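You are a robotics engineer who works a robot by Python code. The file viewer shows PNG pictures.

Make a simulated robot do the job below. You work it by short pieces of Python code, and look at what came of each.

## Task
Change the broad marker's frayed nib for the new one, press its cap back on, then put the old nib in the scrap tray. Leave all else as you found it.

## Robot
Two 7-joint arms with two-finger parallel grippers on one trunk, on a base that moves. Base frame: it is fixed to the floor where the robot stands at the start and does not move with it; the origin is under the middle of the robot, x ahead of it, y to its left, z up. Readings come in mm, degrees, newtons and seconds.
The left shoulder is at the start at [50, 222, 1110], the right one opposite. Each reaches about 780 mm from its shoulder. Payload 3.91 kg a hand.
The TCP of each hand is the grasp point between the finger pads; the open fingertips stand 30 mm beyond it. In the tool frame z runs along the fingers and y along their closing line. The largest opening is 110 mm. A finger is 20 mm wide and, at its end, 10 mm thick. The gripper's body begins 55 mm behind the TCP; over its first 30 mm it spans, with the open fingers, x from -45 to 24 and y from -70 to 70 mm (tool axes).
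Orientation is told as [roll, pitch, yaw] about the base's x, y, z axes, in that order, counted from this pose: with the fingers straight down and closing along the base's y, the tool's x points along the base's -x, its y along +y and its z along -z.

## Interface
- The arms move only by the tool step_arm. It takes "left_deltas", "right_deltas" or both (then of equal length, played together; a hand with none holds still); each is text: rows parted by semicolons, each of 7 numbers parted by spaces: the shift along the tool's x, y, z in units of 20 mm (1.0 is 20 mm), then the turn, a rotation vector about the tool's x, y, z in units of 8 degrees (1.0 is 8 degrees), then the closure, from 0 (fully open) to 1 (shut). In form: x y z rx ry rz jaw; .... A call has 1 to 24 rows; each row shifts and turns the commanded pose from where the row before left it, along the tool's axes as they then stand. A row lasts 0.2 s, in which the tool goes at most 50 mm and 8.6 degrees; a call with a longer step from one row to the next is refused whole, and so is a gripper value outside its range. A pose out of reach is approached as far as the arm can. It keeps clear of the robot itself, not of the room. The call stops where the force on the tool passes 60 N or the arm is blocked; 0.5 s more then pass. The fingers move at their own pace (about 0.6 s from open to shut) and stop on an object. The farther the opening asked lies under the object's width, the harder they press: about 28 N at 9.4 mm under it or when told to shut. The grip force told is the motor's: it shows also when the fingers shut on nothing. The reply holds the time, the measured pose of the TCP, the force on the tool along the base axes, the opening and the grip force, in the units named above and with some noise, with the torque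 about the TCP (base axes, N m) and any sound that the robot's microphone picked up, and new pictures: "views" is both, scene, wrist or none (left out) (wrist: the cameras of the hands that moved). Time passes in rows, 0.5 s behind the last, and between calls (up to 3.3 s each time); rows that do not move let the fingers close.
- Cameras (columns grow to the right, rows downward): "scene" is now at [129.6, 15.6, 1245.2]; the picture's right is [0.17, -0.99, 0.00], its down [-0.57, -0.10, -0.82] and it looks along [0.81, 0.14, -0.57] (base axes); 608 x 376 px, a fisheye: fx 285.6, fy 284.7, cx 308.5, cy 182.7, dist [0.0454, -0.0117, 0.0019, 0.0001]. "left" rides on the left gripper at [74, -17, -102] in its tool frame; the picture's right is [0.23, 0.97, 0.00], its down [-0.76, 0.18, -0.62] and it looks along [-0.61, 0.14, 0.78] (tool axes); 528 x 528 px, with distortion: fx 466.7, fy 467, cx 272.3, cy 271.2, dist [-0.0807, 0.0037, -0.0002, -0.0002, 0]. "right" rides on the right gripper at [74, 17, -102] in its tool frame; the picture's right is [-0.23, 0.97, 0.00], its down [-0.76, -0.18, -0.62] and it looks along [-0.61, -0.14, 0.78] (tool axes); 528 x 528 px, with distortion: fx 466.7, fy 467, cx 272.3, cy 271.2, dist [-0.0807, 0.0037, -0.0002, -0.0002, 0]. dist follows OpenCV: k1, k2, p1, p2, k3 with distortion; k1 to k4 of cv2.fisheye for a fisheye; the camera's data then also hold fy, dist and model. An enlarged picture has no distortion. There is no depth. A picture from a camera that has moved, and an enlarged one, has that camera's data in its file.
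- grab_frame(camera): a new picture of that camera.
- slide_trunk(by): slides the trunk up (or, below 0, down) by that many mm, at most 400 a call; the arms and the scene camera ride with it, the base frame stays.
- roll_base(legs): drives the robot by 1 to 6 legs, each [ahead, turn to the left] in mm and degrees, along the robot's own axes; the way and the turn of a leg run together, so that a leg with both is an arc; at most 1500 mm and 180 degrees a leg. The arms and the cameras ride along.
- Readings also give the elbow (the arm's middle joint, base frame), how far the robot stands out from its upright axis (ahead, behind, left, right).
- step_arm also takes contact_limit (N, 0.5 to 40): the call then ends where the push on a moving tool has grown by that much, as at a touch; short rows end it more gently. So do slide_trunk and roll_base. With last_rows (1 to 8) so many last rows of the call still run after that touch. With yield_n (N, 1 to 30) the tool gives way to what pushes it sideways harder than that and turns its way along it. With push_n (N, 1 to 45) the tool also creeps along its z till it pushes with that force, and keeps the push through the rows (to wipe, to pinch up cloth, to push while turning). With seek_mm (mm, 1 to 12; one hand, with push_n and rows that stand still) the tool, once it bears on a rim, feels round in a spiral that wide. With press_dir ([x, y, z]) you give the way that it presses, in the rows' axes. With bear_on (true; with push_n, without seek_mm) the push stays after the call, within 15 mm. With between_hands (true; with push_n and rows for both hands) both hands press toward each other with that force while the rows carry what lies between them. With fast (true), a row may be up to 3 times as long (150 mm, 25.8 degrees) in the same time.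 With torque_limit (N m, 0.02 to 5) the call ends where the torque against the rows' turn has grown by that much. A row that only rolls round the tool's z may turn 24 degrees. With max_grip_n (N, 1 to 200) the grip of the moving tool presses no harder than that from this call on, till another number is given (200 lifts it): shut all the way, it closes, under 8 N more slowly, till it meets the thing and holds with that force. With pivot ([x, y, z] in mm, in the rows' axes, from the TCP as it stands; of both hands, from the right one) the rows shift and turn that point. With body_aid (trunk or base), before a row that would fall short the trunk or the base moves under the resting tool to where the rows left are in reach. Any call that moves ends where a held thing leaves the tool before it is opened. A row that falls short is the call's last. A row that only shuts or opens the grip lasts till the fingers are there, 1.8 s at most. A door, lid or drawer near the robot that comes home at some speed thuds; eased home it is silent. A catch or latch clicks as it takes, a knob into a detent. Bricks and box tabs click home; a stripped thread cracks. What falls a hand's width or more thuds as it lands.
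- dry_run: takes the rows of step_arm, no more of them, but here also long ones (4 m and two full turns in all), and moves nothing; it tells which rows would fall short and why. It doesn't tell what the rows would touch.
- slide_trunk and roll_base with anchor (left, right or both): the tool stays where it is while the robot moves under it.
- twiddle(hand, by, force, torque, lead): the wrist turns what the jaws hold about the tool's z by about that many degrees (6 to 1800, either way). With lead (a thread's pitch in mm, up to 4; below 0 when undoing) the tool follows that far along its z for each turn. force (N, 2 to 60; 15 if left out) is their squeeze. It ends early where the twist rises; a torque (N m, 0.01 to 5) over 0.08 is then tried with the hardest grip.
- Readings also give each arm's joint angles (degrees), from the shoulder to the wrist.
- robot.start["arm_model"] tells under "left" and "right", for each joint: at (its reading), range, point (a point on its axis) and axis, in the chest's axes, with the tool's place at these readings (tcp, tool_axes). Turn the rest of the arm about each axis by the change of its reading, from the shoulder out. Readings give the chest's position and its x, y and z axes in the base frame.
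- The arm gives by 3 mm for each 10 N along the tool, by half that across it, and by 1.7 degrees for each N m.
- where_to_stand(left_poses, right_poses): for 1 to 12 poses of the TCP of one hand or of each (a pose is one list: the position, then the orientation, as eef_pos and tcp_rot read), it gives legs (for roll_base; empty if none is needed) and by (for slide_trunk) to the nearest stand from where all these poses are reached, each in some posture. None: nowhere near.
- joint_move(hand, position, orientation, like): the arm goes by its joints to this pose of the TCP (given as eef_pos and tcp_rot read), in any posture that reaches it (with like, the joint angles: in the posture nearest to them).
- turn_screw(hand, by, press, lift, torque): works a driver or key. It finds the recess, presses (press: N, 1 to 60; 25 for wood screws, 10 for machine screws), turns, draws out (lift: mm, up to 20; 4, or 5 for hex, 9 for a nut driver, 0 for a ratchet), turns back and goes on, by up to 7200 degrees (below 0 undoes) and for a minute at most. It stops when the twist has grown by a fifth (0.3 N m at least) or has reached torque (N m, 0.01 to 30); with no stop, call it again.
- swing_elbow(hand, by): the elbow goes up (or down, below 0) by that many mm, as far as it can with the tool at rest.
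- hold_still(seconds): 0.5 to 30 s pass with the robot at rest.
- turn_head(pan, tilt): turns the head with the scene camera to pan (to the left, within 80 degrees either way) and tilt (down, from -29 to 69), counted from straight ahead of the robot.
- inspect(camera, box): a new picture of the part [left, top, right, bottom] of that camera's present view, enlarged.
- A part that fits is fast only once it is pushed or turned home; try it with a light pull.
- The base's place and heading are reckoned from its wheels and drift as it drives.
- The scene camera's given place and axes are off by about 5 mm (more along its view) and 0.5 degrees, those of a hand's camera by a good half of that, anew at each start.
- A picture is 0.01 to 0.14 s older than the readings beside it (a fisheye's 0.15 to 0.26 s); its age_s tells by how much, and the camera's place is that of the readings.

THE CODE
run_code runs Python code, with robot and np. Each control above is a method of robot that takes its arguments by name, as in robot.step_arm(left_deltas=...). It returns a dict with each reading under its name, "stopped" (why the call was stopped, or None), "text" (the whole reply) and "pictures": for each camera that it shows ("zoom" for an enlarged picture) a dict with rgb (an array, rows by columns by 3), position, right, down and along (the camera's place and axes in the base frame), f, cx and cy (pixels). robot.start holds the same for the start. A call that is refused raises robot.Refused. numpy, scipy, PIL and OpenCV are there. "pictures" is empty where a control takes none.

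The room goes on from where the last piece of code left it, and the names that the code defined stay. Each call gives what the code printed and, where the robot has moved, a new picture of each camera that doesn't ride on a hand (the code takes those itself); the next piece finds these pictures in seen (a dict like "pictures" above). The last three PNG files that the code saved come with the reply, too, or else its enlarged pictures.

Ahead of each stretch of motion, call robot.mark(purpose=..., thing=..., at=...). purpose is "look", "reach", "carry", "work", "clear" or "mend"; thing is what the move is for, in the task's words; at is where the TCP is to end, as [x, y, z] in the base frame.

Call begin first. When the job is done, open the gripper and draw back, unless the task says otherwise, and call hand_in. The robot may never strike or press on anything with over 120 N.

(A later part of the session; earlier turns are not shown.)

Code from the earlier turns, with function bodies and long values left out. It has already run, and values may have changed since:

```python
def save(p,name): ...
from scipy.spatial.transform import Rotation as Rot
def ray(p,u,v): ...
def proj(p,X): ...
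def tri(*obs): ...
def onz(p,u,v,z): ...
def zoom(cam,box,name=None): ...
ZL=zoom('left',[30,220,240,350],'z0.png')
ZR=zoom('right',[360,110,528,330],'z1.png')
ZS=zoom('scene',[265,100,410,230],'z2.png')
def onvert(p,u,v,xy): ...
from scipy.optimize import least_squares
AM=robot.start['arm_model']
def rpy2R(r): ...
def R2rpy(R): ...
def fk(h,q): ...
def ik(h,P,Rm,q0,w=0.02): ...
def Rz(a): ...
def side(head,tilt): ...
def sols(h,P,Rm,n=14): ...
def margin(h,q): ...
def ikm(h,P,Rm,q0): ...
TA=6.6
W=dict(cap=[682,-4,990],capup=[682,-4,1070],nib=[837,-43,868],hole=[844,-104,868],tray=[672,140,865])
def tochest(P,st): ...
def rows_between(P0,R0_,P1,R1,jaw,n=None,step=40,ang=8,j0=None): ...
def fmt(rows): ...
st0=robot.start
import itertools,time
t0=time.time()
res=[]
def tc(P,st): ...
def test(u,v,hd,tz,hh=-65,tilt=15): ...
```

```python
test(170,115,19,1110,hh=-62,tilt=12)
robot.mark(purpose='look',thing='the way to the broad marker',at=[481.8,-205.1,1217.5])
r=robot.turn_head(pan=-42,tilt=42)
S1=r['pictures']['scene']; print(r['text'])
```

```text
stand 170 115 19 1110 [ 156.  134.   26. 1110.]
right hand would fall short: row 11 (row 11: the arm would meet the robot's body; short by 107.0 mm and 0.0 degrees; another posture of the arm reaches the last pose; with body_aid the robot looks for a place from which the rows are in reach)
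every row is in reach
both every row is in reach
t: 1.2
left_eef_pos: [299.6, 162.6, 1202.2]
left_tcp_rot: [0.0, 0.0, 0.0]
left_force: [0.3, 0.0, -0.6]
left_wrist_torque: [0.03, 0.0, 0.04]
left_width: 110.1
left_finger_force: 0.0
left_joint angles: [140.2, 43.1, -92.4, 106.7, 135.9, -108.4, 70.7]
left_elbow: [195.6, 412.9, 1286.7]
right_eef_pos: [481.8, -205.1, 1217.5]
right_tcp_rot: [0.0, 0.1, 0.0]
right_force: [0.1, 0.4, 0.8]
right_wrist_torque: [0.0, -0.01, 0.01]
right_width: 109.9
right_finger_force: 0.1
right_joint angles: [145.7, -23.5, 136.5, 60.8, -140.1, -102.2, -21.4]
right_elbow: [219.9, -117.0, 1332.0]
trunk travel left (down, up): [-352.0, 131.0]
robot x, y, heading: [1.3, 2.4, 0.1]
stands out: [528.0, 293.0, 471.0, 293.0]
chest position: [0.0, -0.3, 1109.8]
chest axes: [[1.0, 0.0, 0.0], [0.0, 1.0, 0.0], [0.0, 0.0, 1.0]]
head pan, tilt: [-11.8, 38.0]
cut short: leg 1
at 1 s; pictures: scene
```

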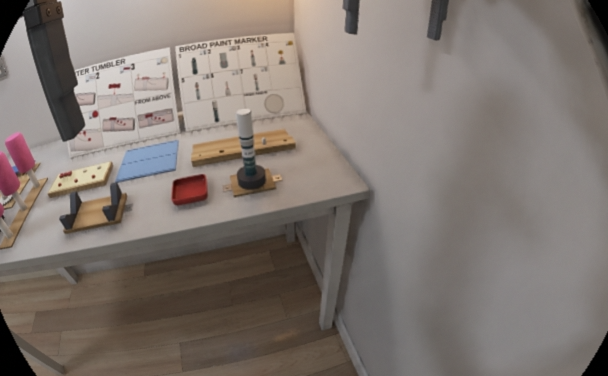

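```python
print(r['stopped'],{k:v for k,v in S1.items() if k!='rgb'})
print(proj(S1,[[293,-293,300],[293,-293,100],[293,0,100],[207,-207,100]]))
for uv in [(357,374),(335,322)]: print(onz(S1,*uv,0))
for a in [(170,115,19,1110),(170,120,21,1110),(170,120,21,1050)]: test(*a,hh=-60,tilt=12)
def drive(legs,s=(1.3,2.4,0.1)):
    x,y,h=s
    for d,a in legs:
        for k in range(100):
            h+=a/200;x+=d/100*np.cos(np.radians(h));y+=d/100*np.sin(np.radians(h));h+=a/200
    return np.round([x,y,h],1),(Rz(-TA)@[x,y,0]).round(0)
for legs in ([[0,40],[205,0],[0,-13]],[[0,54],[208,-27]],[[40,58],[172,-31]]): print(drive(legs))
Z1=zoom('scene',[200,100,310,210],'z0.png')
```

```text
None {'position': array([ 127.2,  -18.3, 1240.6]), 'right': array([-0.2 , -0.98,  0.  ]), 'down': array([-0.6 ,  0.13, -0.79]), 'along': array([ 0.77, -0.16, -0.62]), 'f': 285.6, 'cx': 308.5, 'cy': 182.7, 'fy': 284.7, 'dist': array([ 0.05, -0.01,  0.  ,  0.  ]), 'model': 'fisheye', 'age_s': 0.183}
[[383.6  376.23]
 [372.01 388.86]
 [293.94 406.92]
 [356.17 416.31]]
[ 387.4 -276.5    0. ]
[ 648.7 -250.5    0. ]
stand 170 115 19 1110 [ 156.  134.   26. 1110.]
right hand would fall short: row 1, 2, 3, 4, 5, 6, 7, 11 (row 1: the arm would meet the robot's body; short by 210.0 mm and 25.0 degrees; another posture of the arm reaches the last pose; with body_aid the robot looks for a place from which the rows are in reach)
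every row is in reach
both right hand would fall short: row 1, 2, 3, 4, 5, 6, 7, 8, 9, 10, 11, 12, 13, 14, 15 (row 1: the arm would meet the robot's body; short by 34.0 mm and 5.0 degrees; another posture of the arm reaches the last pose; with body_aid the robot looks for a place from which the rows are in reach)
stand 170 120 21 1110 [ 155.  139.   28. 1110.]
right hand would fall short: row 1, 2, 3, 4, 5, 6, 7, 11 (row 1: the arm would meet the robot's body; short by 228.0 mm and 23.0 degrees; another posture of the arm reaches the last pose; with body_aid the robot looks for a place from which the rows are in reach)
left hand would fall short: row 5 (row 5: joint 2 at its end (1 is at the shoulder); short by 9.0 mm and 0.0 degrees; the last pose is in reach with the trunk moved by -50.0 mm; with body_aid the robot looks for a place from which the rows are in reach)
both left hand would fall short: row 5, 6, 7, 8, 9, 10, 11, 12, 13, 14, 15 (row 5: joint 2 at its end (1 is at the shoulder); short by 9.0 mm and 0.0 degrees; the last pose is in reach with the trunk moved by -50.0 mm; with body_aid the robot looks for a place from which the rows are in reach)
right hand would fall short: row 1, 2, 3, 4, 5, 6, 7, 8, 9, 10, 11, 12, 13, 14, 15 (row 1: the arm would meet the robot's body; short by 38.0 mm and 3.0 degrees; another posture of the arm reaches the last pose; with body_aid the robot looks for a place from which the rows are in reach)
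stand 170 120 21 1050 [ 155.  139.   28. 1050.]
right hand would fall short: row 1, 2, 3, 4, 5, 6, 7, 11 (row 1: the arm would meet the robot's body; short by 192.0 mm and 22.0 degrees; another posture of the arm reaches the last pose; with body_aid the robot looks for a place from which the rows are in reach)
every row is in reach
both right hand would fall short: row 1, 2, 3, 4, 5, 6, 7, 8, 9, 10, 11, 12, 13, 14, 15 (row 1: the arm would meet the robot's body; short by 29.0 mm and 3.0 degrees; another posture of the arm reaches the last pose; with body_aid the robot looks for a place from which the rows are in reach)
(array([158.1, 134.4,  27.1]), array([173., 115.,   0.]))
(array([157.8, 136.5,  27.1]), array([172., 117.,   0.]))
(array([159.8, 136. ,  27.1]), array([174., 117.,   0.]))
at 1 s; pictures: scene, z0.png
```

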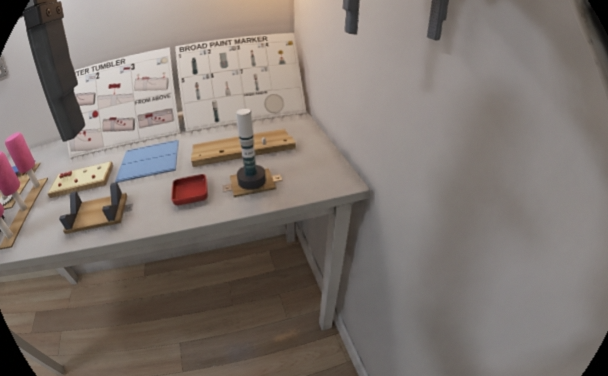

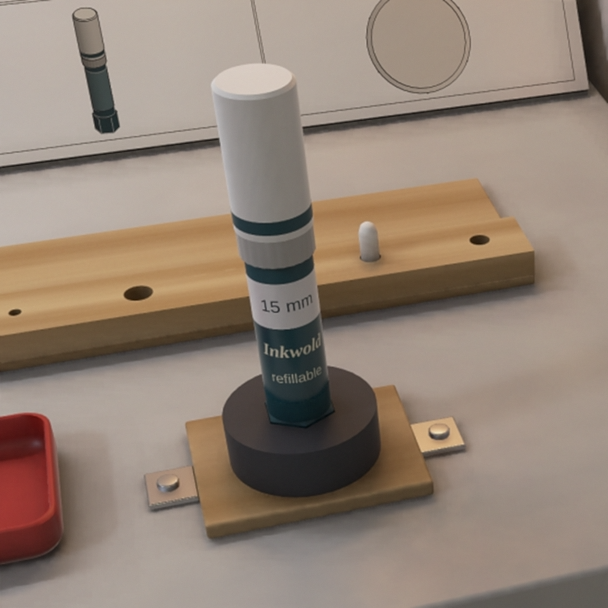

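```python
import re
def dr(h,poses,P=None,R=None,jaw=0.5):
    P=st0[h+'_eef_pos'] if P is None else P; R=rpy2R(st0[h+'_tcp_rot']) if R is None else R; rows=[]
    for X,Rr in poses:
        rows+=rows_between(P,R,X,Rr,jaw,n=1);P=X;R=Rr
    return robot.dry_run(**{h+'_deltas':fmt(rows)})['text']
Rr=rpy2R([0,0,25])
for z in (1070,990):
  print('z',z)
  for x in (380,410,440,470,500):
    line=[]
    for y in (-300,-340,-380,-420):
        t=dr('right',[([480,-400,1150],Rr),([x,y,z],Rr)])
        m=re.search(r'short by ([\d.]+)',t); line.append('ok' if not m else ('B' if 'body' in t.split(';')[0] else 'J')+m.group(1))
    print(x,line)
print('left')
for dz in (0,80):
 for x,y in [(410,-360),(410,-400),(440,-380),(380,-420),(470,-340)]:
    line=[]
    for hh in (-55,-68,-80):
        Rb=side(hh,12);P1=np.array([x,y,888+dz])
        t=dr('left',[(P1-90*Rb[:,2],Rb),(P1,Rb)])
        m=re.search(r'short by ([\d.]+)',t); line.append('ok' if not m else t[26:90])
    print(dz,x,y,line)
```

```text
z 1070
380 ['B27.0', 'ok', 'ok', 'ok']
410 ['B17.0', 'ok', 'ok', 'ok']
440 ['ok', 'ok', 'ok', 'ok']
470 ['ok', 'ok', 'ok', 'ok']
500 ['ok', 'ok', 'ok', 'ok']
z 990
380 ['ok', 'ok', 'ok', 'ok']
410 ['ok', 'ok', 'ok', 'ok']
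440 ['ok', 'ok', 'ok', 'ok']
470 ['ok', 'ok', 'ok', 'ok']
500 ['ok', 'ok', 'ok', 'ok']
left
0 410 -360 [": row 1, 2 (row 1: the arm would meet the robot's body; short by", 'ok', 'ok']
0 410 -400 [": row 1, 2 (row 1: the arm would meet the robot's body; short by", ': row 2 (row 2: joint 2, 5 at its end (1 is at the shoulder); sh', ": row 2 (row 2: the arm would meet the robot's body; short by 37"]
0 440 -380 [": row 1, 2 (row 1: the arm would meet the robot's body; short by", ': row 2 (row 2: joint 2 at its end (1 is at the shoulder); short', ': row 2 (row 2: joint 2 at its end (1 is at the shoulder); short']
0 380 -420 [": row 1, 2 (row 1: the arm would meet the robot's body; short by", ': row 2 (row 2: joint 2, 5 at its end (1 is at the shoulder); sh', ': row 2 (row 2: joint 2 at its end (1 is at the shoulder); short']
0 470 -340 [': row 1, 2 (row 1: joint 2, 5 at its end (1 is at the shoulder);', 'ok', ': row 2 (row 2: joint 2 at its end (1 is at the shoulder); short']
80 410 -360 [": row 1, 2 (row 1: the arm would meet the robot's body; short by", ': row 2 (row 2: joint 2, 5 at its end (1 is at the shoulder); sh', 'ok']
80 410 -400 [": row 1, 2 (row 1: the arm would meet the robot's body; short by", ': row 2 (row 2: joint 2, 5 at its end (1 is at the shoulder); sh', ': row 2 (row 2: joint 2 at its end (1 is at the shoulder); short']
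80 440 -380 [": row 1, 2 (row 1: the arm would meet the robot's body; short by", ': row 2 (row 2: joint 2, 5 at its end (1 is at the shoulder); sh', ': row 2 (row 2: joint 2 at its end (1 is at the shoulder); short']
80 380 -420 [": row 1, 2 (row 1: the arm would meet the robot's body; short by", ": row 1, 2 (row 1: the arm would meet the robot's body; short by", ': row 2 (row 2: joint 2, 5 at its end (1 is at the shoulder); sh']
80 470 -340 [": row 1, 2 (row 1: the arm would meet the robot's body; short by", 'ok', 'ok']
at 1 s; pictures: scene
```

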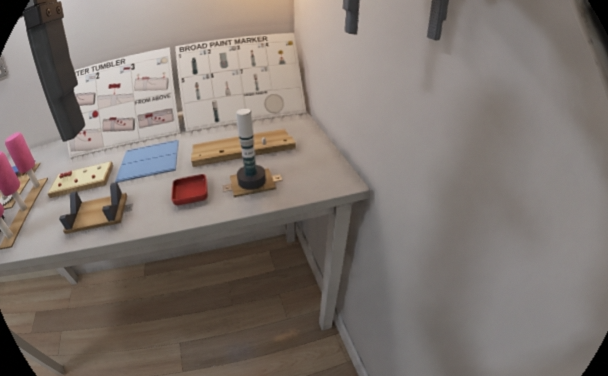

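```python
def T2B(u,v,z): return Rz(TA)@np.array([u,v,z],float)
u,v,hd=165,110,16
b=T2B(u,v,0); st=(b[0],b[1],hd+TA,1110); print(st,tc([682,-4,1070],st))
Rr=rpy2R([0,0,50-hd])
for via in ([482,-260,1190],[482,-300,1170],[475,-330,1150],[480,-360,1150]):
    seq=[(via,rpy2R([0,0,15]))]+[(tc(X,st),Rr) for X in ([682,-4,1080],[682,-4,990],[682,-4,1080],[690,-127,1000],[690,-127,880],[682,-4,1070],[682,-4,1000],[682,-4,1070],[844,-104,950],[844,-104,868],[837,-43,868],[837,-43,950],[682,-4,1070],[682,-4,1000],[682,20,1000],[682,40,1000])]
    print(via,dr('right',seq))
for hh in (-50,-60,-70):
    Rb=side(hh-hd,12);P1=tc([682,-4,888],st)
    print(hh,dr('left',[(P1-90*Rb[:,2],Rb),(P1,Rb),(P1+20*Rb[:,2],Rb),(P1+40*Rb[:,2],Rb)]))
for legs in ([[0,39],[196,0],[0,-16.5]],[[40,60],[167,-37.5]],[[70,65],[140,-42.5]]): print(drive(legs))
```

```text
(np.float64(151.26341976985006), np.float64(128.23563404736657), 22.6, 1110) [ 439.16 -326.04 1070.  ]
[482, -260, 1190] every row is in reach
[482, -300, 1170] every row is in reach
[475, -330, 1150] every row is in reach
[480, -360, 1150] every row is in reach
-50 left hand would fall short: row 4 (row 4: joint 2 at its end (1 is at the shoulder); short by 15.0 mm and 0.0 degrees; the last pose is in reach with the trunk moved by -100.0 mm; with body_aid the robot looks for a place from which the rows are in reach)
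-60 left hand would fall short: row 4 (row 4: joint 2 at its end (1 is at the shoulder); short by 19.0 mm and 0.0 degrees; the last pose is in reach with the trunk moved by -150.0 mm; with body_aid the robot looks for a place from which the rows are in reach)
-70 left hand would fall short: row 3, 4 (row 3: the arm would meet the robot's body; short by 7.0 mm and 0.0 degrees; the last pose is in reach with the trunk moved by -200.0 mm; with body_aid the robot looks for a place from which the rows are in reach)
(array([153.4, 126. ,  22.6]), array([167., 108.,   0.]))
(array([157.5, 129.9,  22.6]), array([171., 111.,   0.]))
(array([155.8, 132.9,  22.6]), array([170., 114.,   0.]))
at 1 s; pictures: scene
```

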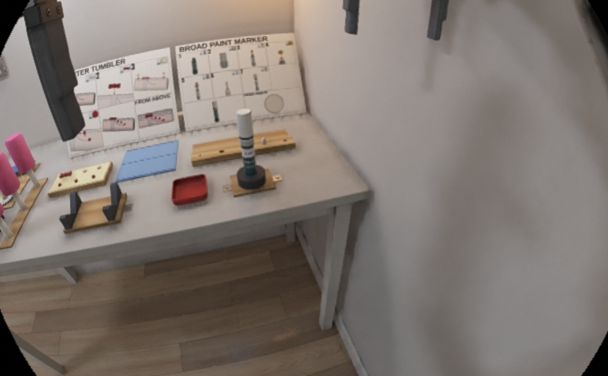

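```python
s=least_squares(lambda a:(lambda x:np.array(x)-[152,128])((lambda legs:(lambda f:f(legs))(lambda legs:[1.3+sum(d*np.mean(np.cos(np.radians(h0+np.linspace(0,1,101)*t))) for d,t,h0 in legs),2.4+sum(d*np.mean(np.sin(np.radians(h0+np.linspace(0,1,101)*t))) for d,t,h0 in legs)]))([(20,a[0],0.1),(a[1],21-a[0],0.1+a[0])])),[55,180]).x
legs=[[20,round(s[0],1)],[round(s[1],1),round(21-s[0],1)]]; print(legs,drive(legs))
robot.mark(purpose='reach',thing='broad marker',at=[675,110,1217])
r=robot.roll_base(legs=[[float(a),float(b)] for a,b in legs]); print(r['text'])
S2=r['pictures']['scene']
R2=robot.grab_frame(camera='right')['pictures']['right']; save(R2,'r.png')
L2=robot.grab_frame(camera='left')['pictures']['left']; save(L2,'l.png')
```

```text
[[20, np.float64(60.4)], [np.float64(181.0), np.float64(-39.4)]] (array([152.1, 128. ,  21.1]), array([166., 110.,   0.]))
t: 6.3
left_eef_pos: [378.0, 383.9, 1202.2]
left_tcp_rot: [0.0, 0.0, 20.6]
left_force: [0.1, 0.6, -0.6]
left_wrist_torque: [0.01, 0.0, -0.02]
left_width: 110.1
left_finger_force: 0.0
left_joint angles: [140.1, 43.1, -92.3, 106.7, 135.9, -108.4, 70.8]
left_elbow: [195.1, 583.3, 1287.9]
right_eef_pos: [677.8, 102.4, 1217.7]
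right_tcp_rot: [0.0, 0.1, 20.5]
right_force: [1.4, -0.6, 0.4]
right_wrist_torque: [0.0, -0.01, 0.02]
right_width: 109.9
right_finger_force: 0.2
right_joint angles: [145.5, -23.5, 136.3, 60.7, -139.9, -102.3, -21.4]
right_elbow: [400.1, 97.5, 1332.9]
trunk travel left (down, up): [-352.0, 131.0]
robot x, y, heading: [152.7, 124.1, 20.5]
stands out: [528.0, 293.0, 471.0, 293.0]
chest position: [154.0, 126.5, 1109.8]
chest axes: [[0.9362, 0.3515, 0.0002], [-0.3515, 0.9362, -0.0001], [-0.0003, 0.0, 1.0]]
head pan, tilt: [-11.8, 38.0]
at 6 s; pictures: scene, r.png, l.png
```

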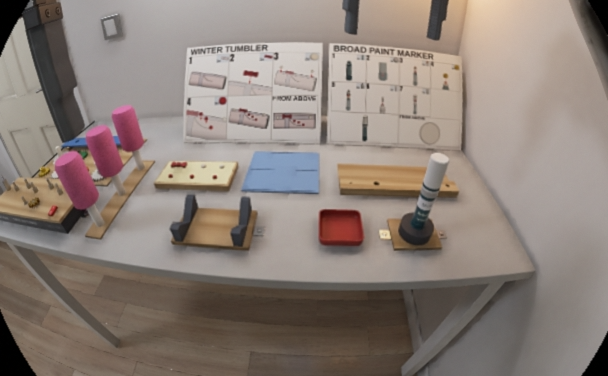

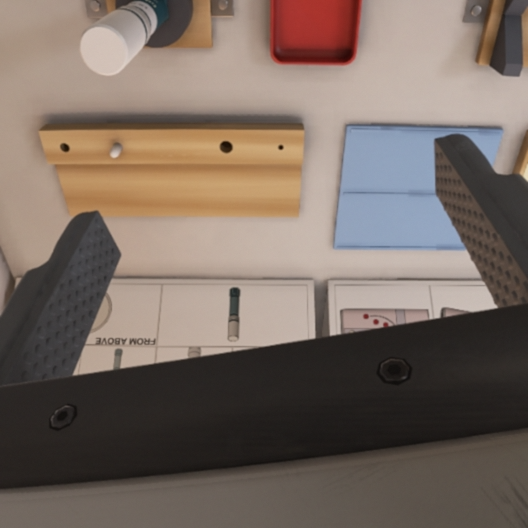

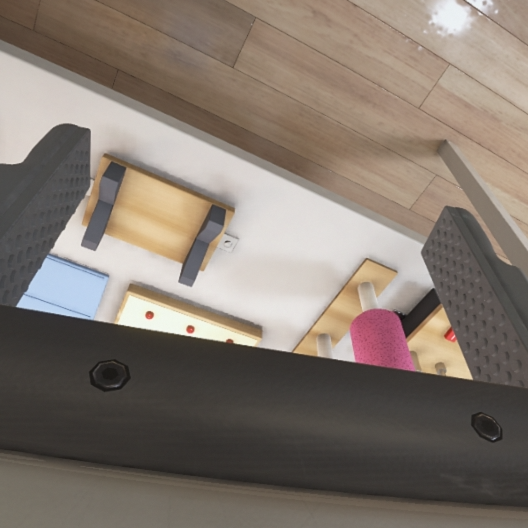

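```python
last=r
A1=zoom('right',[70,0,240,100],'z0.png')
A2=zoom('right',[35,105,135,195],'z1.png')
A3=zoom('scene',[372,148,470,255],'z2.png')
for p in (A1,A2,A3): print({k:v for k,v in p.items() if k!='rgb'})
```

```text
{'position': array([ 603.9,   94.3, 1321.3]), 'right': array([-0.13,  0.99,  0.  ]), 'down': array([0.78, 0.1 , 0.62]), 'along': array([ 0.62,  0.08, -0.78]), 'f': 1376.0, 'cx': 624.2, 'cy': 861.1, 'age_s': 0.023}
{'position': array([ 603.9,   94.3, 1321.3]), 'right': array([-0.13,  0.99,  0.  ]), 'down': array([0.78, 0.1 , 0.62]), 'along': array([ 0.62,  0.08, -0.78]), 'f': 2311.8, 'cx': 1214.2, 'cy': 879.2, 'age_s': 0.023}
{'position': array([ 279.5,  153.6, 1240.7]), 'right': array([ 0.15, -0.99,  0.  ]), 'down': array([-0.61, -0.09, -0.79]), 'along': array([ 0.78,  0.12, -0.61]), 'f': 1441.6, 'cx': -318.7, 'cy': 194.9, 'age_s': 0.193}
at 6 s; pictures: z0.png, z1.png, z2.png
```

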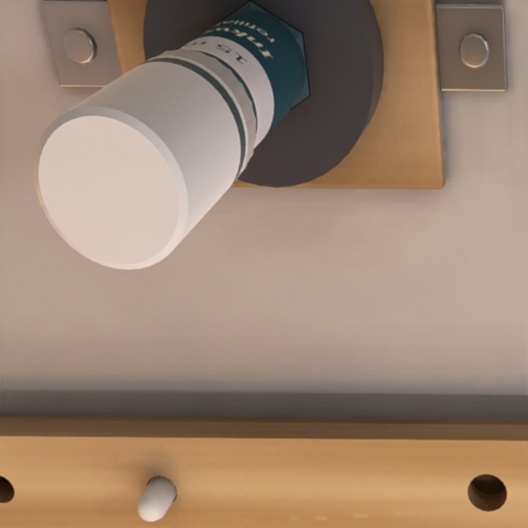

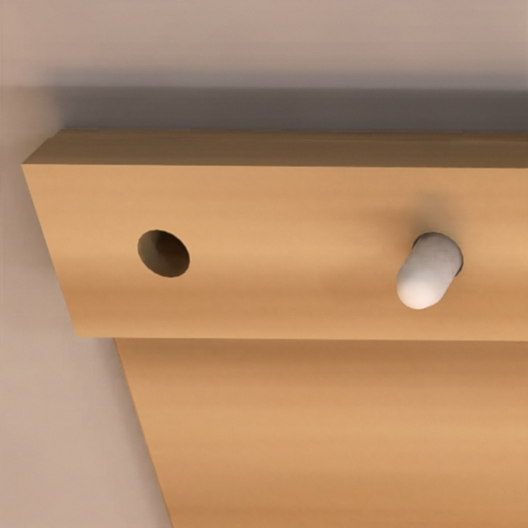

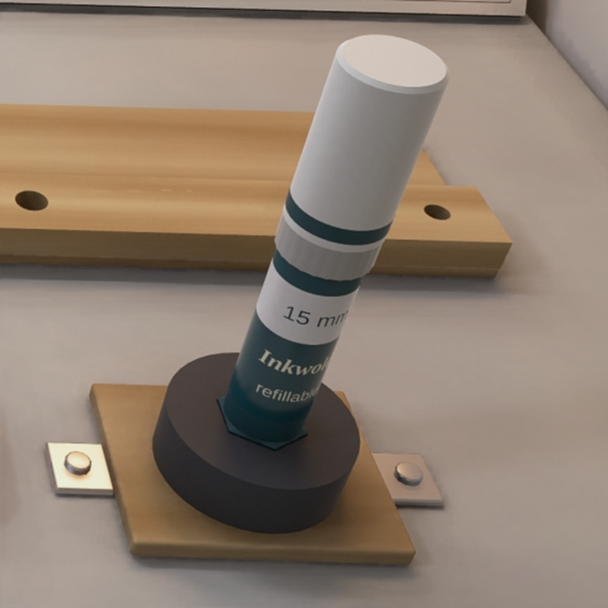

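```python
print('cap top',tri((A1,110,191),(A3,394,61)))
print('screwL',tri((A1,474,50),(A3,78,461)), tri((A1,474,50),(ZR,483,71),(ZL,269,280)))
print('screwR',tri((A1,78,46),(A3,408,471)), tri((A1,78,46),(ZL,37,262),(ZR,220,154)))
print('hole',tri((A2,163.5,253.5),(A3,437.5,212)), tri((A2,163.5,253.5),(ZR,162,406)))
print('big hole',tri((A1,487.5,492.5),(A3,31,200.5)))
print('corner',tri((A2,22,164),(A3,512,242)),tri((A2,22,164),(ZR,111,391)))
print('nib top',tri((A2,416,292),(ZR,278,399)),tri((A2,416,292),(ZS,435.5,279)))
for z in (830,835): print(z,onz(A2,163.5,253.5,z),onz(A2,437.5,256.5,z),onz(A2,138,250,z)-onz(A2,189,257,z))
for z in (1000,1005): print(z,onz(A1,110,191,z), onz(A1,38,180,z)-onz(A1,188,200,z))
print('hex',onz(A1,255,0,847),onz(A1,303,34,847),onz(A1,310,96,847))
```

```text
cap top (array([690. ,  -7.7, 996.6]), [0.9, 0.9])
screwL (array([681.9,  56.7, 809.2]), [0.8, 0.8]) (array([677.7,  57.4, 822.8]), [2.0, 2.1, 1.0])
screwR (array([697.5, -70.9, 808. ]), [0.5, 0.5]) (array([692.3, -66.2, 824.1]), [2.1, 1.8, 2.1])
hole (array([ 847.6, -112.8,  824.5]), [0.1, 0.1]) (array([ 838.7, -105.4,  839.1]), [1.8, 1.8])
big hole (array([824.2,  72.3, 827.1]), [0.9, 0.9])
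corner (array([ 830.6, -140.7,  824.1]), [0.1, 0.1]) (array([ 822.7, -133. ,  837.3]), [2.0, 2.0])
nib top (array([831.7, -45.8, 857.6]), [1.7, 1.7]) (array([835. , -45.2, 852.6]), [3.0, 3.0])
830 [ 845.  -110.4  830. ] [837.8 -49.8 830. ] [ -0.2 -11.    0. ]
835 [ 842.5 -108.3  835. ] [835.4 -48.3 835. ] [ -0.2 -10.9   0. ]
1000 [ 689.2   -5.7 1000. ] [  0.1 -31.6   0. ]
1005 [ 687.9   -4.2 1005. ] [  0.1 -31.1   0. ]
hex [671.5  -5.9 847. ] [678.4   8.  847. ] [694.7   9.9 847. ]
at 6 s; pictures: none, as the robot has not moved
```

```python
from math import comb
def J(w): return 1-w/110
def pose(h,r=None):
    r=r or last; return np.array(r[h+'_eef_pos'],float),rpy2R(r[h+'_tcp_rot'])
def to_rows(P0,R0_,Ps,Rs,js):
    out=[];P=np.array(P0,float);R=R0_
    for X,Q,j in zip(Ps,Rs,js):
        out.append([*(R.T@(X-P)/20),*(np.degrees(Rot.from_matrix(R.T@Q).as_rotvec())/8),j]);P=X;R=Q
    return out
def bez(h,ctrl,R1,j0,j1,n,ease=0.6,start=None):
    P0,Ra=start or pose(h); C=np.array([P0]+[np.array(c,float) for c in ctrl]); k=len(C)-1
    tt=np.linspace(0,1,400); B=sum(comb(k,i)*((1-tt)**(k-i)*tt**i)[:,None]*C[i] for i in range(k+1))
    L=np.r_[0,np.cumsum(np.linalg.norm(np.diff(B,axis=0),axis=1))]+tt*1e-9; L/=L[-1]
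    t=np.arange(1,n+1)/n; s=(1-ease)*t+ease*(3*t*t-2*t**3)
    Ps=np.stack([np.interp(s,L,B[:,i]) for i in range(3)],1)
    rv=Rot.from_matrix(Ra.T@(Ra if R1 is None else R1)).as_rotvec()
    return to_rows(P0,Ra,Ps,[Ra@Rot.from_rotvec(rv*x).as_matrix() for x in s],j0+(j1-j0)*np.minimum(1,t*1.4))
def show(r,hs=('left','right')):
    print('t',r['t'],'stopped',r['stopped'],'chest z',r['chest position'][2])
    for h in hs: print(' ',h,r[h+'_eef_pos'],r[h+'_tcp_rot'],'F',r[h+'_force'],'T',r[h+'_wrist_torque'],'w',r[h+'_width'],'g',r[h+'_finger_force'])
    for l in r['text'].split('\n'):
        if l.split(':')[0] not in robot.start: print('  >',l)
def go(left=None,right=None,**k):
    global last
    a={}
    if left is not None: a['left_deltas']=fmt(left)
    if right is not None: a['right_deltas']=fmt(right)
    last=robot.step_arm(**a,**k); show(last); return last
RW=rpy2R([0,0,55]); RL=side(-53.4,12)
M=np.array([688,-5.])
PLpre=np.r_[M,889]-75*RL[:,2]
rr=bez('right',[[712,10,1190],[*M,1075]],RW,0,J(56),20)
ll=bez('left',[PLpre-120*RL[:,2]+[0,0,40],PLpre],RL,0,J(60),20)
print(np.abs(np.linalg.norm(np.array(ll)[:,3:6],axis=1)).max()*8,np.linalg.norm(np.array(ll)[:,:3],axis=1).max()*20)
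print(robot.dry_run(left_deltas=fmt(ll+[[0,0,75/20,0,0,0,J(60)],[0,0,0,0,0,0,J(60)],[0,0,0.5,0,0,0,J(60)]]),right_deltas=fmt(rr+[[0,0,0,0,0,0,J(56)],[0,0,4.2,0,0,0,J(56)],[0,0,0,0,0,0,J(56)]]))['text'])
```

```text
8.056318141121112 33.61684507162757
every row is in reach
at 6 s; pictures: scene
```

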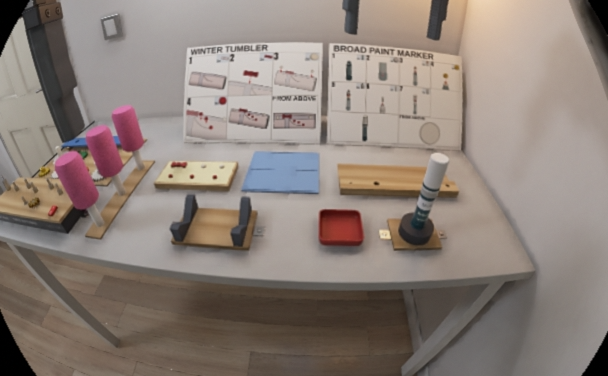

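```python
robot.mark(purpose='reach',thing="broad marker's cap and barrel",at=[688,-5,1075])
r=go(left=ll,right=rr,views='both'); print(r['text'])
R3=r['pictures']['right'];L3=r['pictures']['left'];save(R3,'r.png');save(L3,'l.png');st3=r
```

```text
t 10.7 stopped None chest z 1109.3
  left [644.7, 54.4, 904.3] [0.3, 77.9, 126.8] F [-0.3, -0.3, 0.3] T [0.04, 0.04, 0.01] w 60.7 g 0.0
  right [690.8, -3.7, 1074.6] [0.2, -0.1, 54.9] F [-0.1, 0.4, 0.3] T [0.0, -0.02, -0.01] w 56.7 g 0.0
  > left joints allow a turn about the tool's z of: [350.0, -80.0]
  > right joints allow a turn about the tool's z of: [30.0, -100.0]
t: 10.7
left_eef_pos: [644.7, 54.4, 904.3]
left_tcp_rot: [0.3, 77.9, 126.8]
left_force: [-0.3, -0.3, 0.3]
left_wrist_torque: [0.04, 0.04, 0.01]
left_width: 60.7
left_finger_force: 0.0
left_joint angles: [77.5, 0.7, -107.1, 82.1, 139.2, 12.3, 123.1]
left_elbow: [399.5, 438.4, 1040.5]
right_eef_pos: [690.8, -3.7, 1074.6]
right_tcp_rot: [0.2, -0.1, 54.9]
right_force: [-0.1, 0.4, 0.3]
right_wrist_torque: [0.0, -0.02, -0.01]
right_width: 56.7
right_finger_force: 0.0
right_joint angles: [142.6, -19.5, 137.8, 89.8, -141.0, -74.5, -75.5]
right_elbow: [421.6, 83.1, 1329.0]
left joints allow a turn about the tool's z of: [350.0, -80.0]
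right joints allow a turn about the tool's z of: [30.0, -100.0]
trunk travel left (down, up): [-352.0, 131.0]
robot x, y, heading: [152.9, 124.2, 20.5]
stands out: [507.0, 293.0, 293.0, 370.0]
chest position: [154.5, 126.8, 1109.3]
chest axes: [[0.9363, 0.3511, 0.0], [-0.3511, 0.9363, -0.0001], [0.0, 0.0001, 1.0]]
head pan, tilt: [-11.8, 38.0]
at 11 s; pictures: scene, r.png, l.png
```

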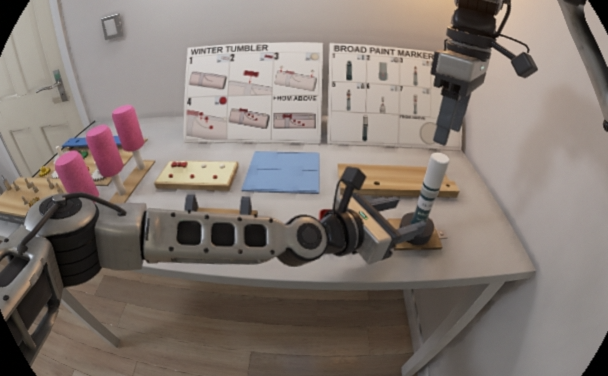

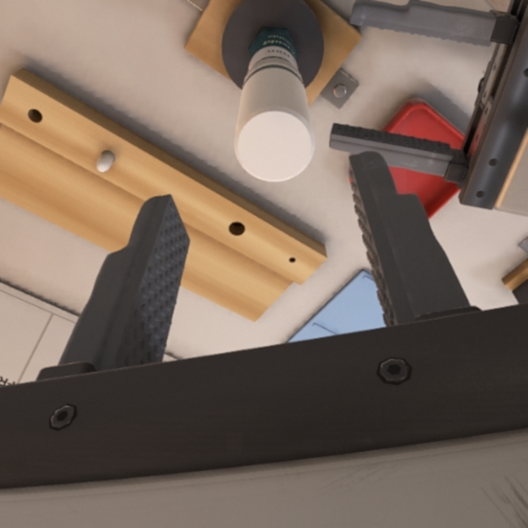

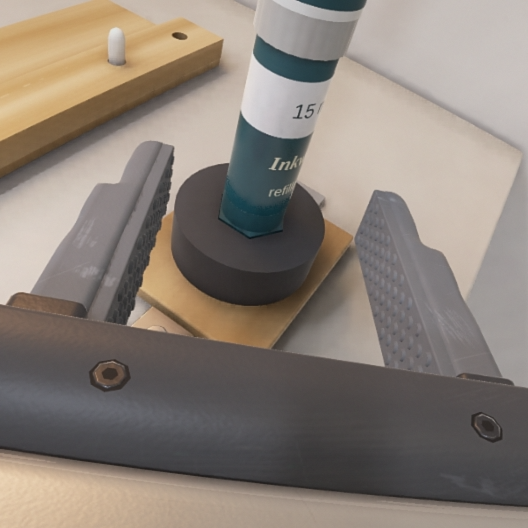

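```python
B1=zoom('right',[215,50,375,200],'z0.png')
B2=zoom('right',[5,60,135,190],'z1.png')
B3=zoom('right',[130,110,410,300],'z2.png')
```

```text
at 11 s; pictures: z0.png, z1.png, z2.png
```

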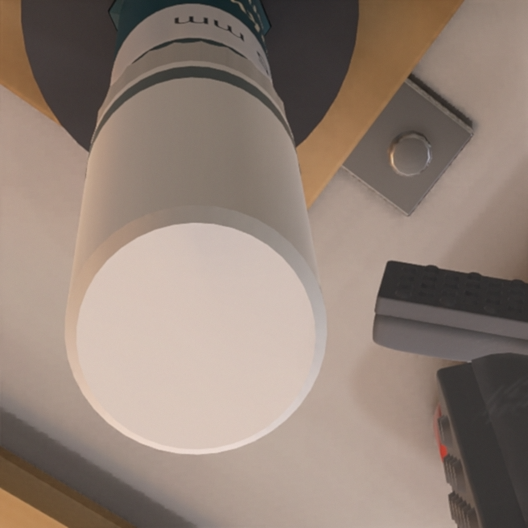

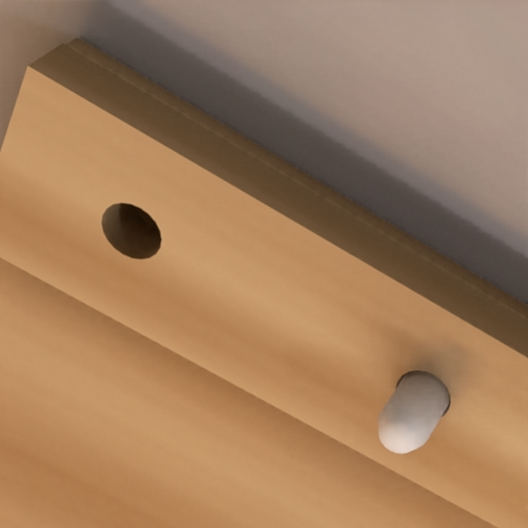

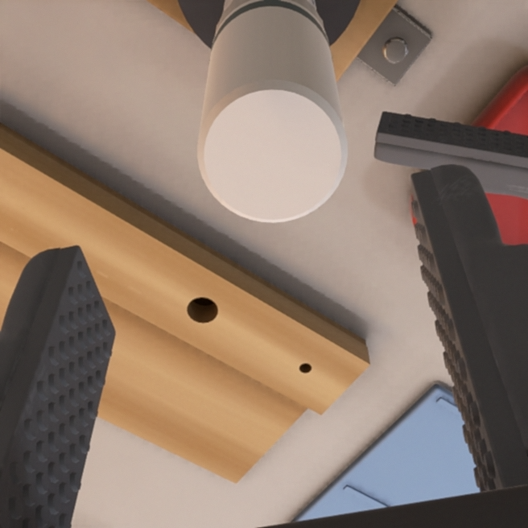

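```python
C1=zoom('left',[95,0,235,100],'z0.png')
C2=zoom('left',[125,30,415,320],'z1.png')
C3=zoom('scene',[385,85,505,205],'z2.png')
```

```text
at 11 s; pictures: z0.png, z1.png, z2.png
```

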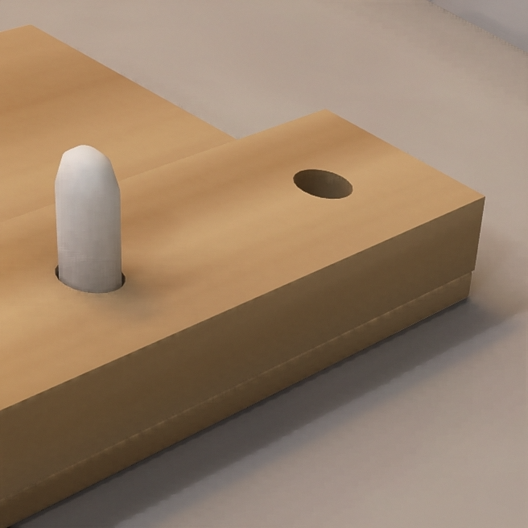

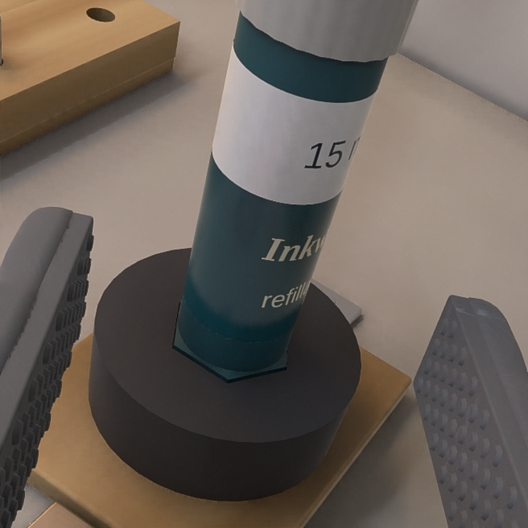

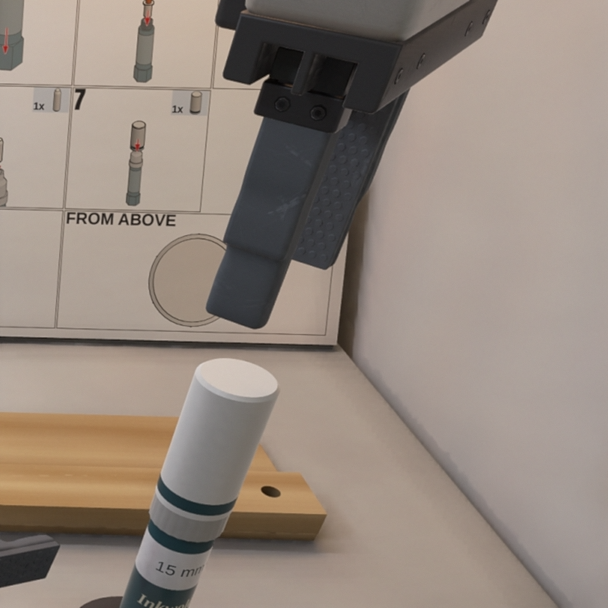

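```python
def corr(p,c):
    Q=np.stack([p['right'],p['down'],p['along']],1); q=dict(p)
    q['position']=p['position']+Q@c[:3]; Q2=Q@Rot.from_rotvec(np.radians(c[3:])).as_matrix()
    q['right'],q['down'],q['along']=Q2.T; return q
OBS=[('right',A1,'cap',110,191),('scene',A3,'cap',394,61),('right',B1,'cap',196,336),('scene',C3,'cap',238,379),
('right',A1,'sL',474,50),('scene',A3,'sL',78,461),('right',B1,'sL',410.5,155),
('right',A1,'sR',78,46),('scene',A3,'sR',408,471),
('right',A2,'hole',163.5,253.5),('scene',A3,'hole',437.5,212),('right',B2,'hole',131.5,230.5),('left',C1,'hole',323,184),
('right',A2,'nh',437.5,256.5),('right',B2,'nh',423,397.5),('left',C1,'nh',90,276),
('right',A1,'big',487.5,492.5),('scene',A3,'big',31,200.5),('right',B3,'big',202.5,310),
('right',A2,'cor',22,164),('scene',A3,'cor',512,242),('right',B2,'cor',28,66),('left',C1,'cor',486,197),
('right',A2,'cor2',76,337),('scene',A3,'cor2',476,187),('left',C1,'cor2',327,110)]
FOB=[('right',B3,st3,1,-1,79,245),('right',B3,st3,-1,-1,115,332),('right',B3,st3,1,1,412,174),
('left',C2,st3,1,1,449,295),('left',C2,st3,-1,1,414,383),('left',C2,st3,1,-1,93,217)]
for h,p,s_,sx,sy,u,v in FOB:
    P,R=pose(h,s_); print(h,proj(p,P+R@[sx*10,sy*s_[h+'_width']/2,30]),u,v)
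def BA():
    names=sorted({o[2] for o in OBS}); cams=['right','left','scene']
    X0=[tri(*[(o[1],o[3],o[4]) for o in OBS if o[2]==n])[0] for n in names]
    def f(x,pr=False):
        C={c:x[6*i:6*i+6] for i,c in enumerate(cams)}; X=dict(zip(names,x[20:].reshape(-1,3))); res=[]
        for c,p,n,u,v in OBS:
            q=corr(p,C[c]); e=(proj(q,X[n])-[u,v])/p['f']*((X[n]-q['position'])@q['along']); res+=list(e/0.4)
            if pr: print(c,n,e)
        for h,p,s_,sx,sy,u,v in FOB:
            P,R=pose(h,s_); Y=P+R@[sx*x[18],sy*(s_[h+'_width']/2+x[19]),30]; q=corr(p,C[h])
            e=(proj(q,Y)-[u,v])/p['f']*((Y-q['position'])@q['along']); res+=list(e/0.4)
            if pr: print(h,'finger',e)
        for c,sg in zip(cams,(0.55,0.55,1)): res+=list(C[c][:3]/(4*sg))+list(C[c][3:]/(0.45*sg))
        return np.array(res+[(x[18]-10)/1.5,x[19]/0.7])
    s=least_squares(f,np.r_[np.zeros(18),10,0,np.ravel(X0)]); f(s.x,True)
    return {c:s.x[6*i:6*i+6] for i,c in enumerate(cams)},dict(zip(names,s.x[20:].reshape(-1,3))),s.x[18:20]
CAL,PT,ff=BA(); print(CAL,PT,ff)
```

```text
right [ 96.2  237.83] 79 245
right [133.25 330.22] 115 332
right [422.48 168.3 ] 412 174
left [442.01 306.4 ] 449 295
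left [405.62 394.81] 414 383
left [104.26 234.95] 93 217
right cap [-0.22 -0.28]
scene cap [-0.21  0.13]
right cap [-0.18  0.18]
scene cap [-0.06 -0.15]
right sL [0.15 0.05]
scene sL [-0.01 -0.13]
right sL [-0.04 -0.23]
right sR [0.18 0.02]
scene sR [0.18 0.01]
right hole [-0.2   0.06]
scene hole [-0.13 -0.01]
right hole [0.06 0.15]
left hole [0.15 0.11]
right nh [0.02 0.19]
right nh [ 0.11 -0.18]
left nh [ 0.03 -0.04]
right big [0.23 0.22]
scene big [0.27 0.05]
right big [ 0.12 -0.12]
right cor [-0.3  -0.03]
scene cor [0.03 0.15]
right cor [0.18 0.07]
left cor [-0.23 -0.09]
right cor2 [-0.1  -0.06]
scene cor2 [-0.06 -0.1 ]
left cor2 [-0.03  0.06]
right finger [-0.   -0.08]
right finger [0.12 0.  ]
right finger [-0.02  0.  ]
left finger [ 0.13 -0.03]
left finger [-0.15 -0.1 ]
left finger [0.12 0.15]
{'right': array([ 2.45, -1.08, -2.08, -0.28,  0.03, -0.  ]), 'left': array([ 0.4 ,  1.79,  2.7 , -0.15, -0.09, -0.15]), 'scene': array([-0.73, -4.18,  8.58,  0.05,  0.22, -0.58])} {'big': array([819.98,  74.83, 838.46]), 'cap': array([ 687.18,   -2.27, 1004.9 ]), 'cor': array([ 824.54, -132.  ,  839.05]), 'cor2': array([ 864.45, -127.46,  838.85]), 'hole': array([ 841.51, -104.9 ,  839.07]), 'nh': array([834.44, -44.9 , 839.23]), 'sL': array([679.85,  59.72, 822.81]), 'sR': array([694.87, -64.01, 823.19])} [9.66 1.07]
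at 11 s; pictures: none, as the robot has not moved
```

```python
M=np.array([687.25,-2.2])
def cR(p): return corr(p,CAL['right'])
def cL(p): return corr(p,CAL['left'])
def cS(p): return corr(p,CAL['scene'])
def oncyl(p,u,v,xy,rad):
    o,d=ray(p,u,v); e=o[:2]-xy; a=d[:2]@d[:2]; b=e@d[:2]; c=e@e-rad*rad
    t=(-b-np.sqrt(max(0,b*b-a*c)))/a; return (o+t*d).round(1)
def lat(p,u,v,xy):
    o,d=ray(p,u,v); n=np.array([-d[1],d[0]])/np.linalg.norm(d[:2]); return round(float((o[:2]-xy)@n),2),float(onvert(p,u,v,xy)[2])
print('barrel',[lat(cL(C2),*uv,M) for uv in [(232,50),(376,95),(212,150),(340,193),(185,285),(299,320)]])
print('collar bot',oncyl(cL(C2),310,55,M,15.5),'label',oncyl(cL(C2),300,96,M,13.5),oncyl(cL(C2),272,202,M,13.5))
print('cap',[lat(cS(A3),*uv,M) for uv in [(335,56),(448,80),(287,197),(390,224)]],'capbot',oncyl(cS(A3),326,249,M,15.5),'collarbot',oncyl(cS(A3),316,276,M,15.5))
print('socket',oncyl(cL(C2),215,438,M,33),lat(cL(C2),92,340,M),lat(cL(C2),360,360,M))
print('table',onvert(cL(C1),468,301,PT['cor'][:2]), 'tab',tri((cR(A1),506,90),(cR(B1),409,214),(cS(A3),47,443)))
print('nib',lat(cL(C1),55,190,PT['nh'][:2]),lat(cL(C1),120,195,PT['nh'][:2]),lat(cL(C1),59,270,PT['nh'][:2]),lat(cL(C1),121,275,PT['nh'][:2]),lat(cL(C1),85,145,PT['nh'][:2]))
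print('hole',lat(cL(C1),293,180,PT['hole'][:2]),lat(cL(C1),353,188,PT['hole'][:2]))
```

```text
barrel [(13.28, 921.5), (-15.15, 921.4), (13.36, 900.3), (-14.75, 899.1), (13.51, 863.3), (-15.39, 862.6)]
collar bot [678.5  10.6 931.5] label [679.4   8.8 923.1] [679.2   8.7 900.5]
cap [(15.89, 1001.9), (-15.96, 1004.0), (15.89, 946.7), (-15.94, 948.6)] capbot [672.6   2.8 942.2] collarbot [672.6   2.8 930.7]
socket [668.   24.6 848.7] (34.02, 843.1) (-32.81, 860.2)
table [ 824.9 -131.7  817.2] tab (array([690. ,  70.4, 820. ]), [0.2, 0.2, 0.2])
nib (4.92, 853.1) (-5.08, 853.5) (4.94, 839.7) (-4.95, 840.0) (0.06, 860.8)
hole (5.77, 838.9) (-5.46, 839.5)
at 11 s; pictures: none, as the robot has not moved
```

```python
robot.mark(purpose='reach',thing="broad marker's cap and barrel",at=[687.3,-2.2,992])
Z=lambda j,n=1:[[0,0,0,0,0,0,j]]*n
ll=bez('left',[[686.6,-2.5,891]],RL,J(60),J(48),6)
rr=bez('right',[[*M,1040],[*M,992]],RW,J(56),J(48),6)
r=go(left=ll+Z(1,3),right=rr+Z(1,3),views='both')
R4=r['pictures']['right'];L4=r['pictures']['left'];save(R4,'r.png');save(L4,'l.png');st4=r
D1=zoom('scene',[375,115,495,235],'z0.png')
```

```text
t 13.2 stopped None chest z 1109.8
  left [687.4, -4.1, 891.3] [0.5, 78.0, 127.3] F [-0.8, -0.1, -0.3] T [0.01, -0.02, 0.02] w 27.2 g 28.0
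  right [685.8, -3.9, 989.8] [-0.2, 0.2, 55.0] F [0.1, 0.2, 0.2] T [0.05, 0.01, -0.01] w 30.8 g 27.5
  > left_mean force: [-0.32, 0.08, -0.02]
  > right_mean force: [0.15, -0.09, 0.02]
  > left joints allow a turn about the tool's z of: [350.0, -80.0]
  > right joints allow a turn about the tool's z of: [20.0, -90.0]
at 13 s; pictures: scene, r.png, l.png, z0.png
```

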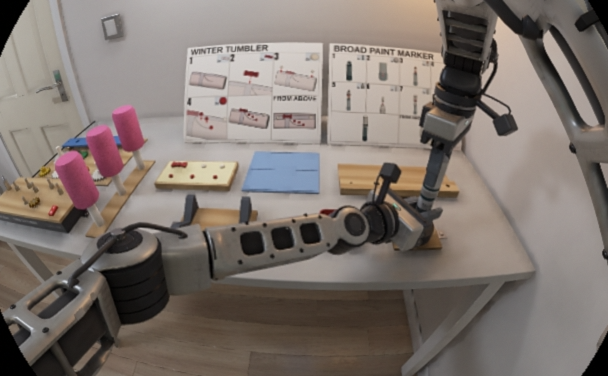

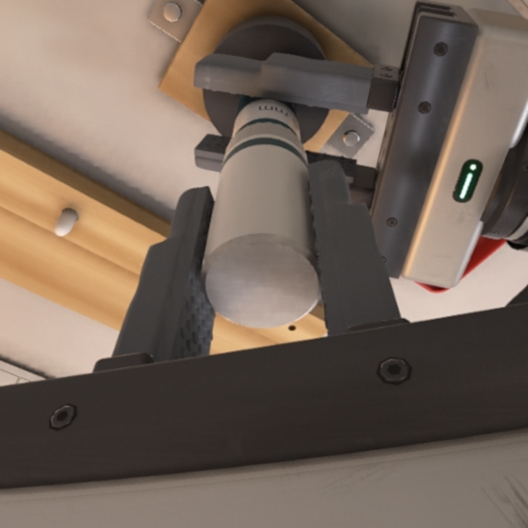

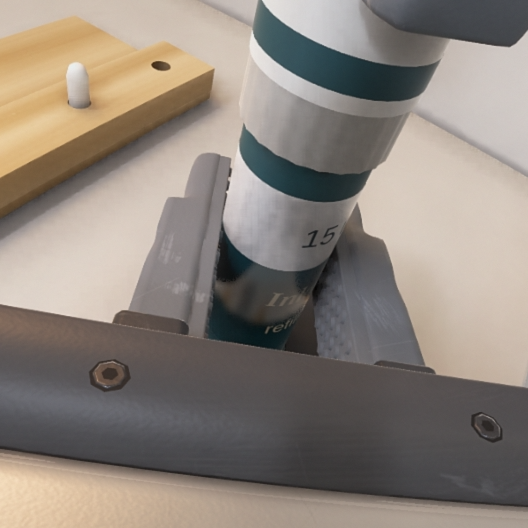

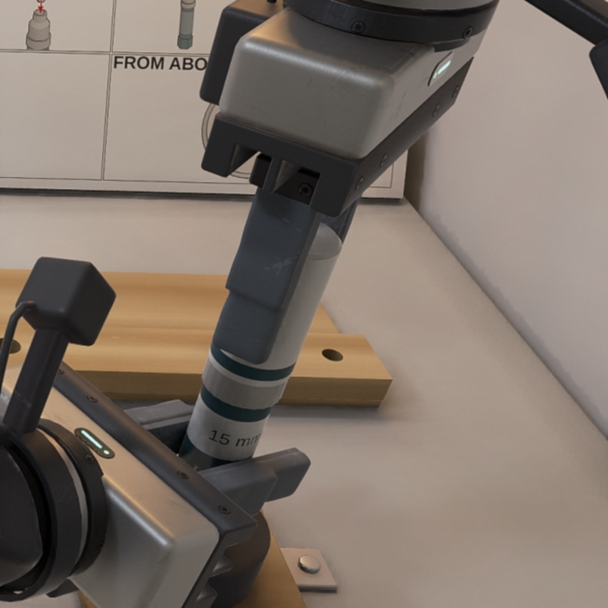

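```python
CAPON_R=zoom('right',[170,110,360,340]); CAPON_L=zoom('left',[210,0,460,290]); CAPON_S=zoom('scene',[400,165,460,225])
robot.mark(purpose='work',thing="broad marker's cap",at=[685.8,-3.9,1068])
def vert(h,dzs,j,start=None):
    P,R=start or pose(h); return [[*(R.T@[0,0,d]/20),0,0,0,j] for d in dzs]
r=go(right=vert('right',[2,3,3,4,4,6,10,16,18,12],1),views='both')
R5=r['pictures']['right'];save(R5,'r.png');st5=r
E1=zoom('scene',[404,140,466,205],'z0.png')
E2=zoom('left',[210,0,460,290],'z1.png')
```

```text
t 15.7 stopped None chest z 1110.2
  left [687.6, -3.9, 891.3] [0.7, 77.9, 127.5] F [-0.6, 0.3, -0.1] T [0.04, 0.04, 0.0] w 27.2 g 27.8
  right [686.0, -2.3, 1070.2] [-0.2, 0.4, 55.1] F [0.1, 1.0, 0.6] T [0.0, 0.0, 0.03] w 30.8 g 27.3
  > right joints allow a turn about the tool's z of: [20.0, -100.0]
  > heard: pop
at 16 s; pictures: scene, r.png, z0.png, z1.png
```

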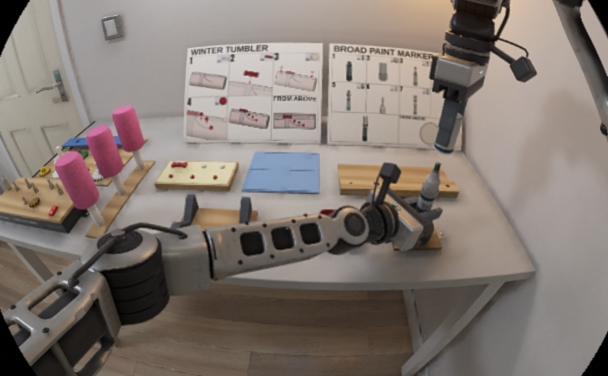

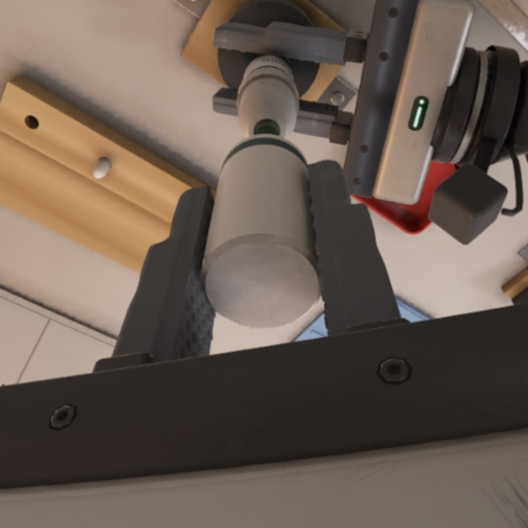

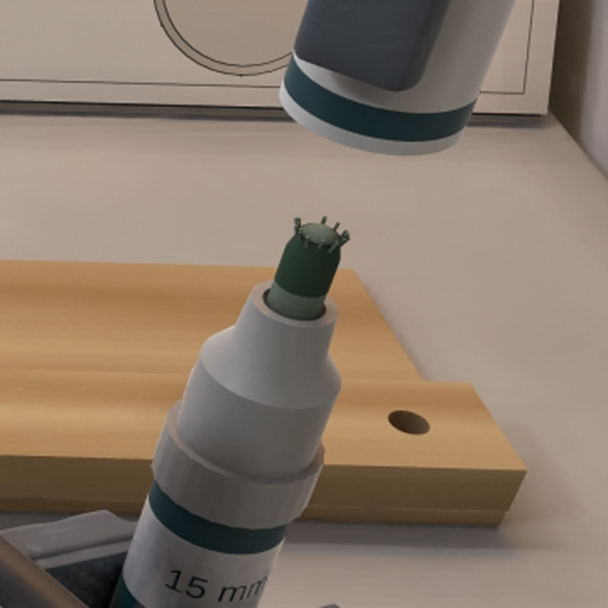

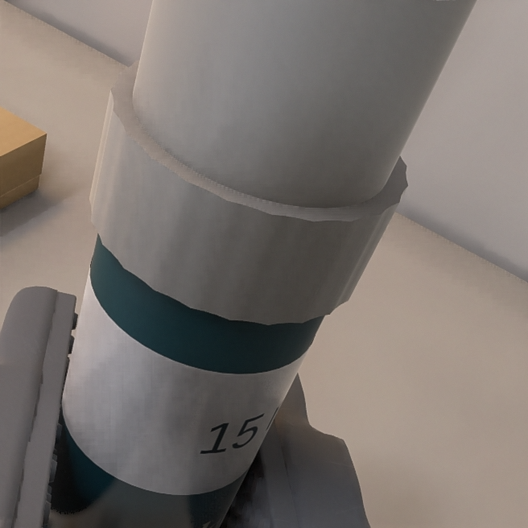

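```python
print('mouth',lat(cS(E1),294,302,M),lat(cS(E1),251,295,M),lat(cS(E1),337,313,M),'bore',lat(cS(E1),262,296,M),lat(cS(E1),327,310,M),'nib top',lat(cS(E1),320,230,M),'capbot',lat(cS(E1),280,97,M),lat(cS(E1),465,127,M))
CP=np.array([702,-135.])
rr=bez('right',[[700,-125,1085],[*CP,1040],[*CP,876]],RW,1,1,12)
print(robot.dry_run(right_deltas=fmt(rr+[[0,0,0.6,0,0,0,1]]))['text'])
robot.mark(purpose='carry',thing="broad marker's cap",at=[*CP,866])
r=go(right=rr)
r=go(right=vert('right',[-3,-3,-2,-2,-2,-2,-2],1),contact_limit=2.5,views='both')
save(r['pictures']['right'],'r.png');st6=r
F1=zoom('scene',[440,170,530,260],'z0.png')
```

```text
mouth (0.37, 977.2) (8.29, 976.1) (-7.67, 977.6) bore (6.3, 976.6) (-5.79, 977.6) nib top (0.48, 994.5) capbot (15.15, 1020.1) (-16.49, 1023.5)
every row is in reach
t 18.8 stopped None chest z 1109.8
  left [687.6, -3.9, 891.3] [0.6, 78.0, 127.4] F [0.2, 0.2, 0.4] T [0.07, 0.04, 0.0] w 27.2 g 27.4
  right [701.1, -136.0, 874.2] [0.2, -0.3, 55.1] F [-0.1, 0.4, 0.0] T [0.0, -0.03, -0.02] w 30.8 g 27.7
  > right joints allow a turn about the tool's z of: [280.0, -80.0]
t 20.2 stopped stopped in row 5 (right hand): the force on the tool changed by as much as was asked; the commanded pose now lies on the row's line, as far along as the tool got chest z 1109.7
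  left [687.6, -3.9, 891.3] [0.7, 77.9, 127.2] F [-0.7, 0.6, 0.5] T [0.01, -0.01, -0.02] w 27.2 g 27.5
  right [703.4, -134.2, 868.2] [0.2, -0.3, 55.1] F [-0.8, 0.5, -0.1] T [0.0, 0.0, -0.05] w 30.8 g 28.1
  > right joints allow a turn about the tool's z of: [280.0, -80.0]
  > stopped in row 5 (right hand): the force on the tool changed by as much as was asked; the commanded pose now lies on the row's line, as far along as the tool got
at 20 s; pictures: scene, r.png, z0.png
```

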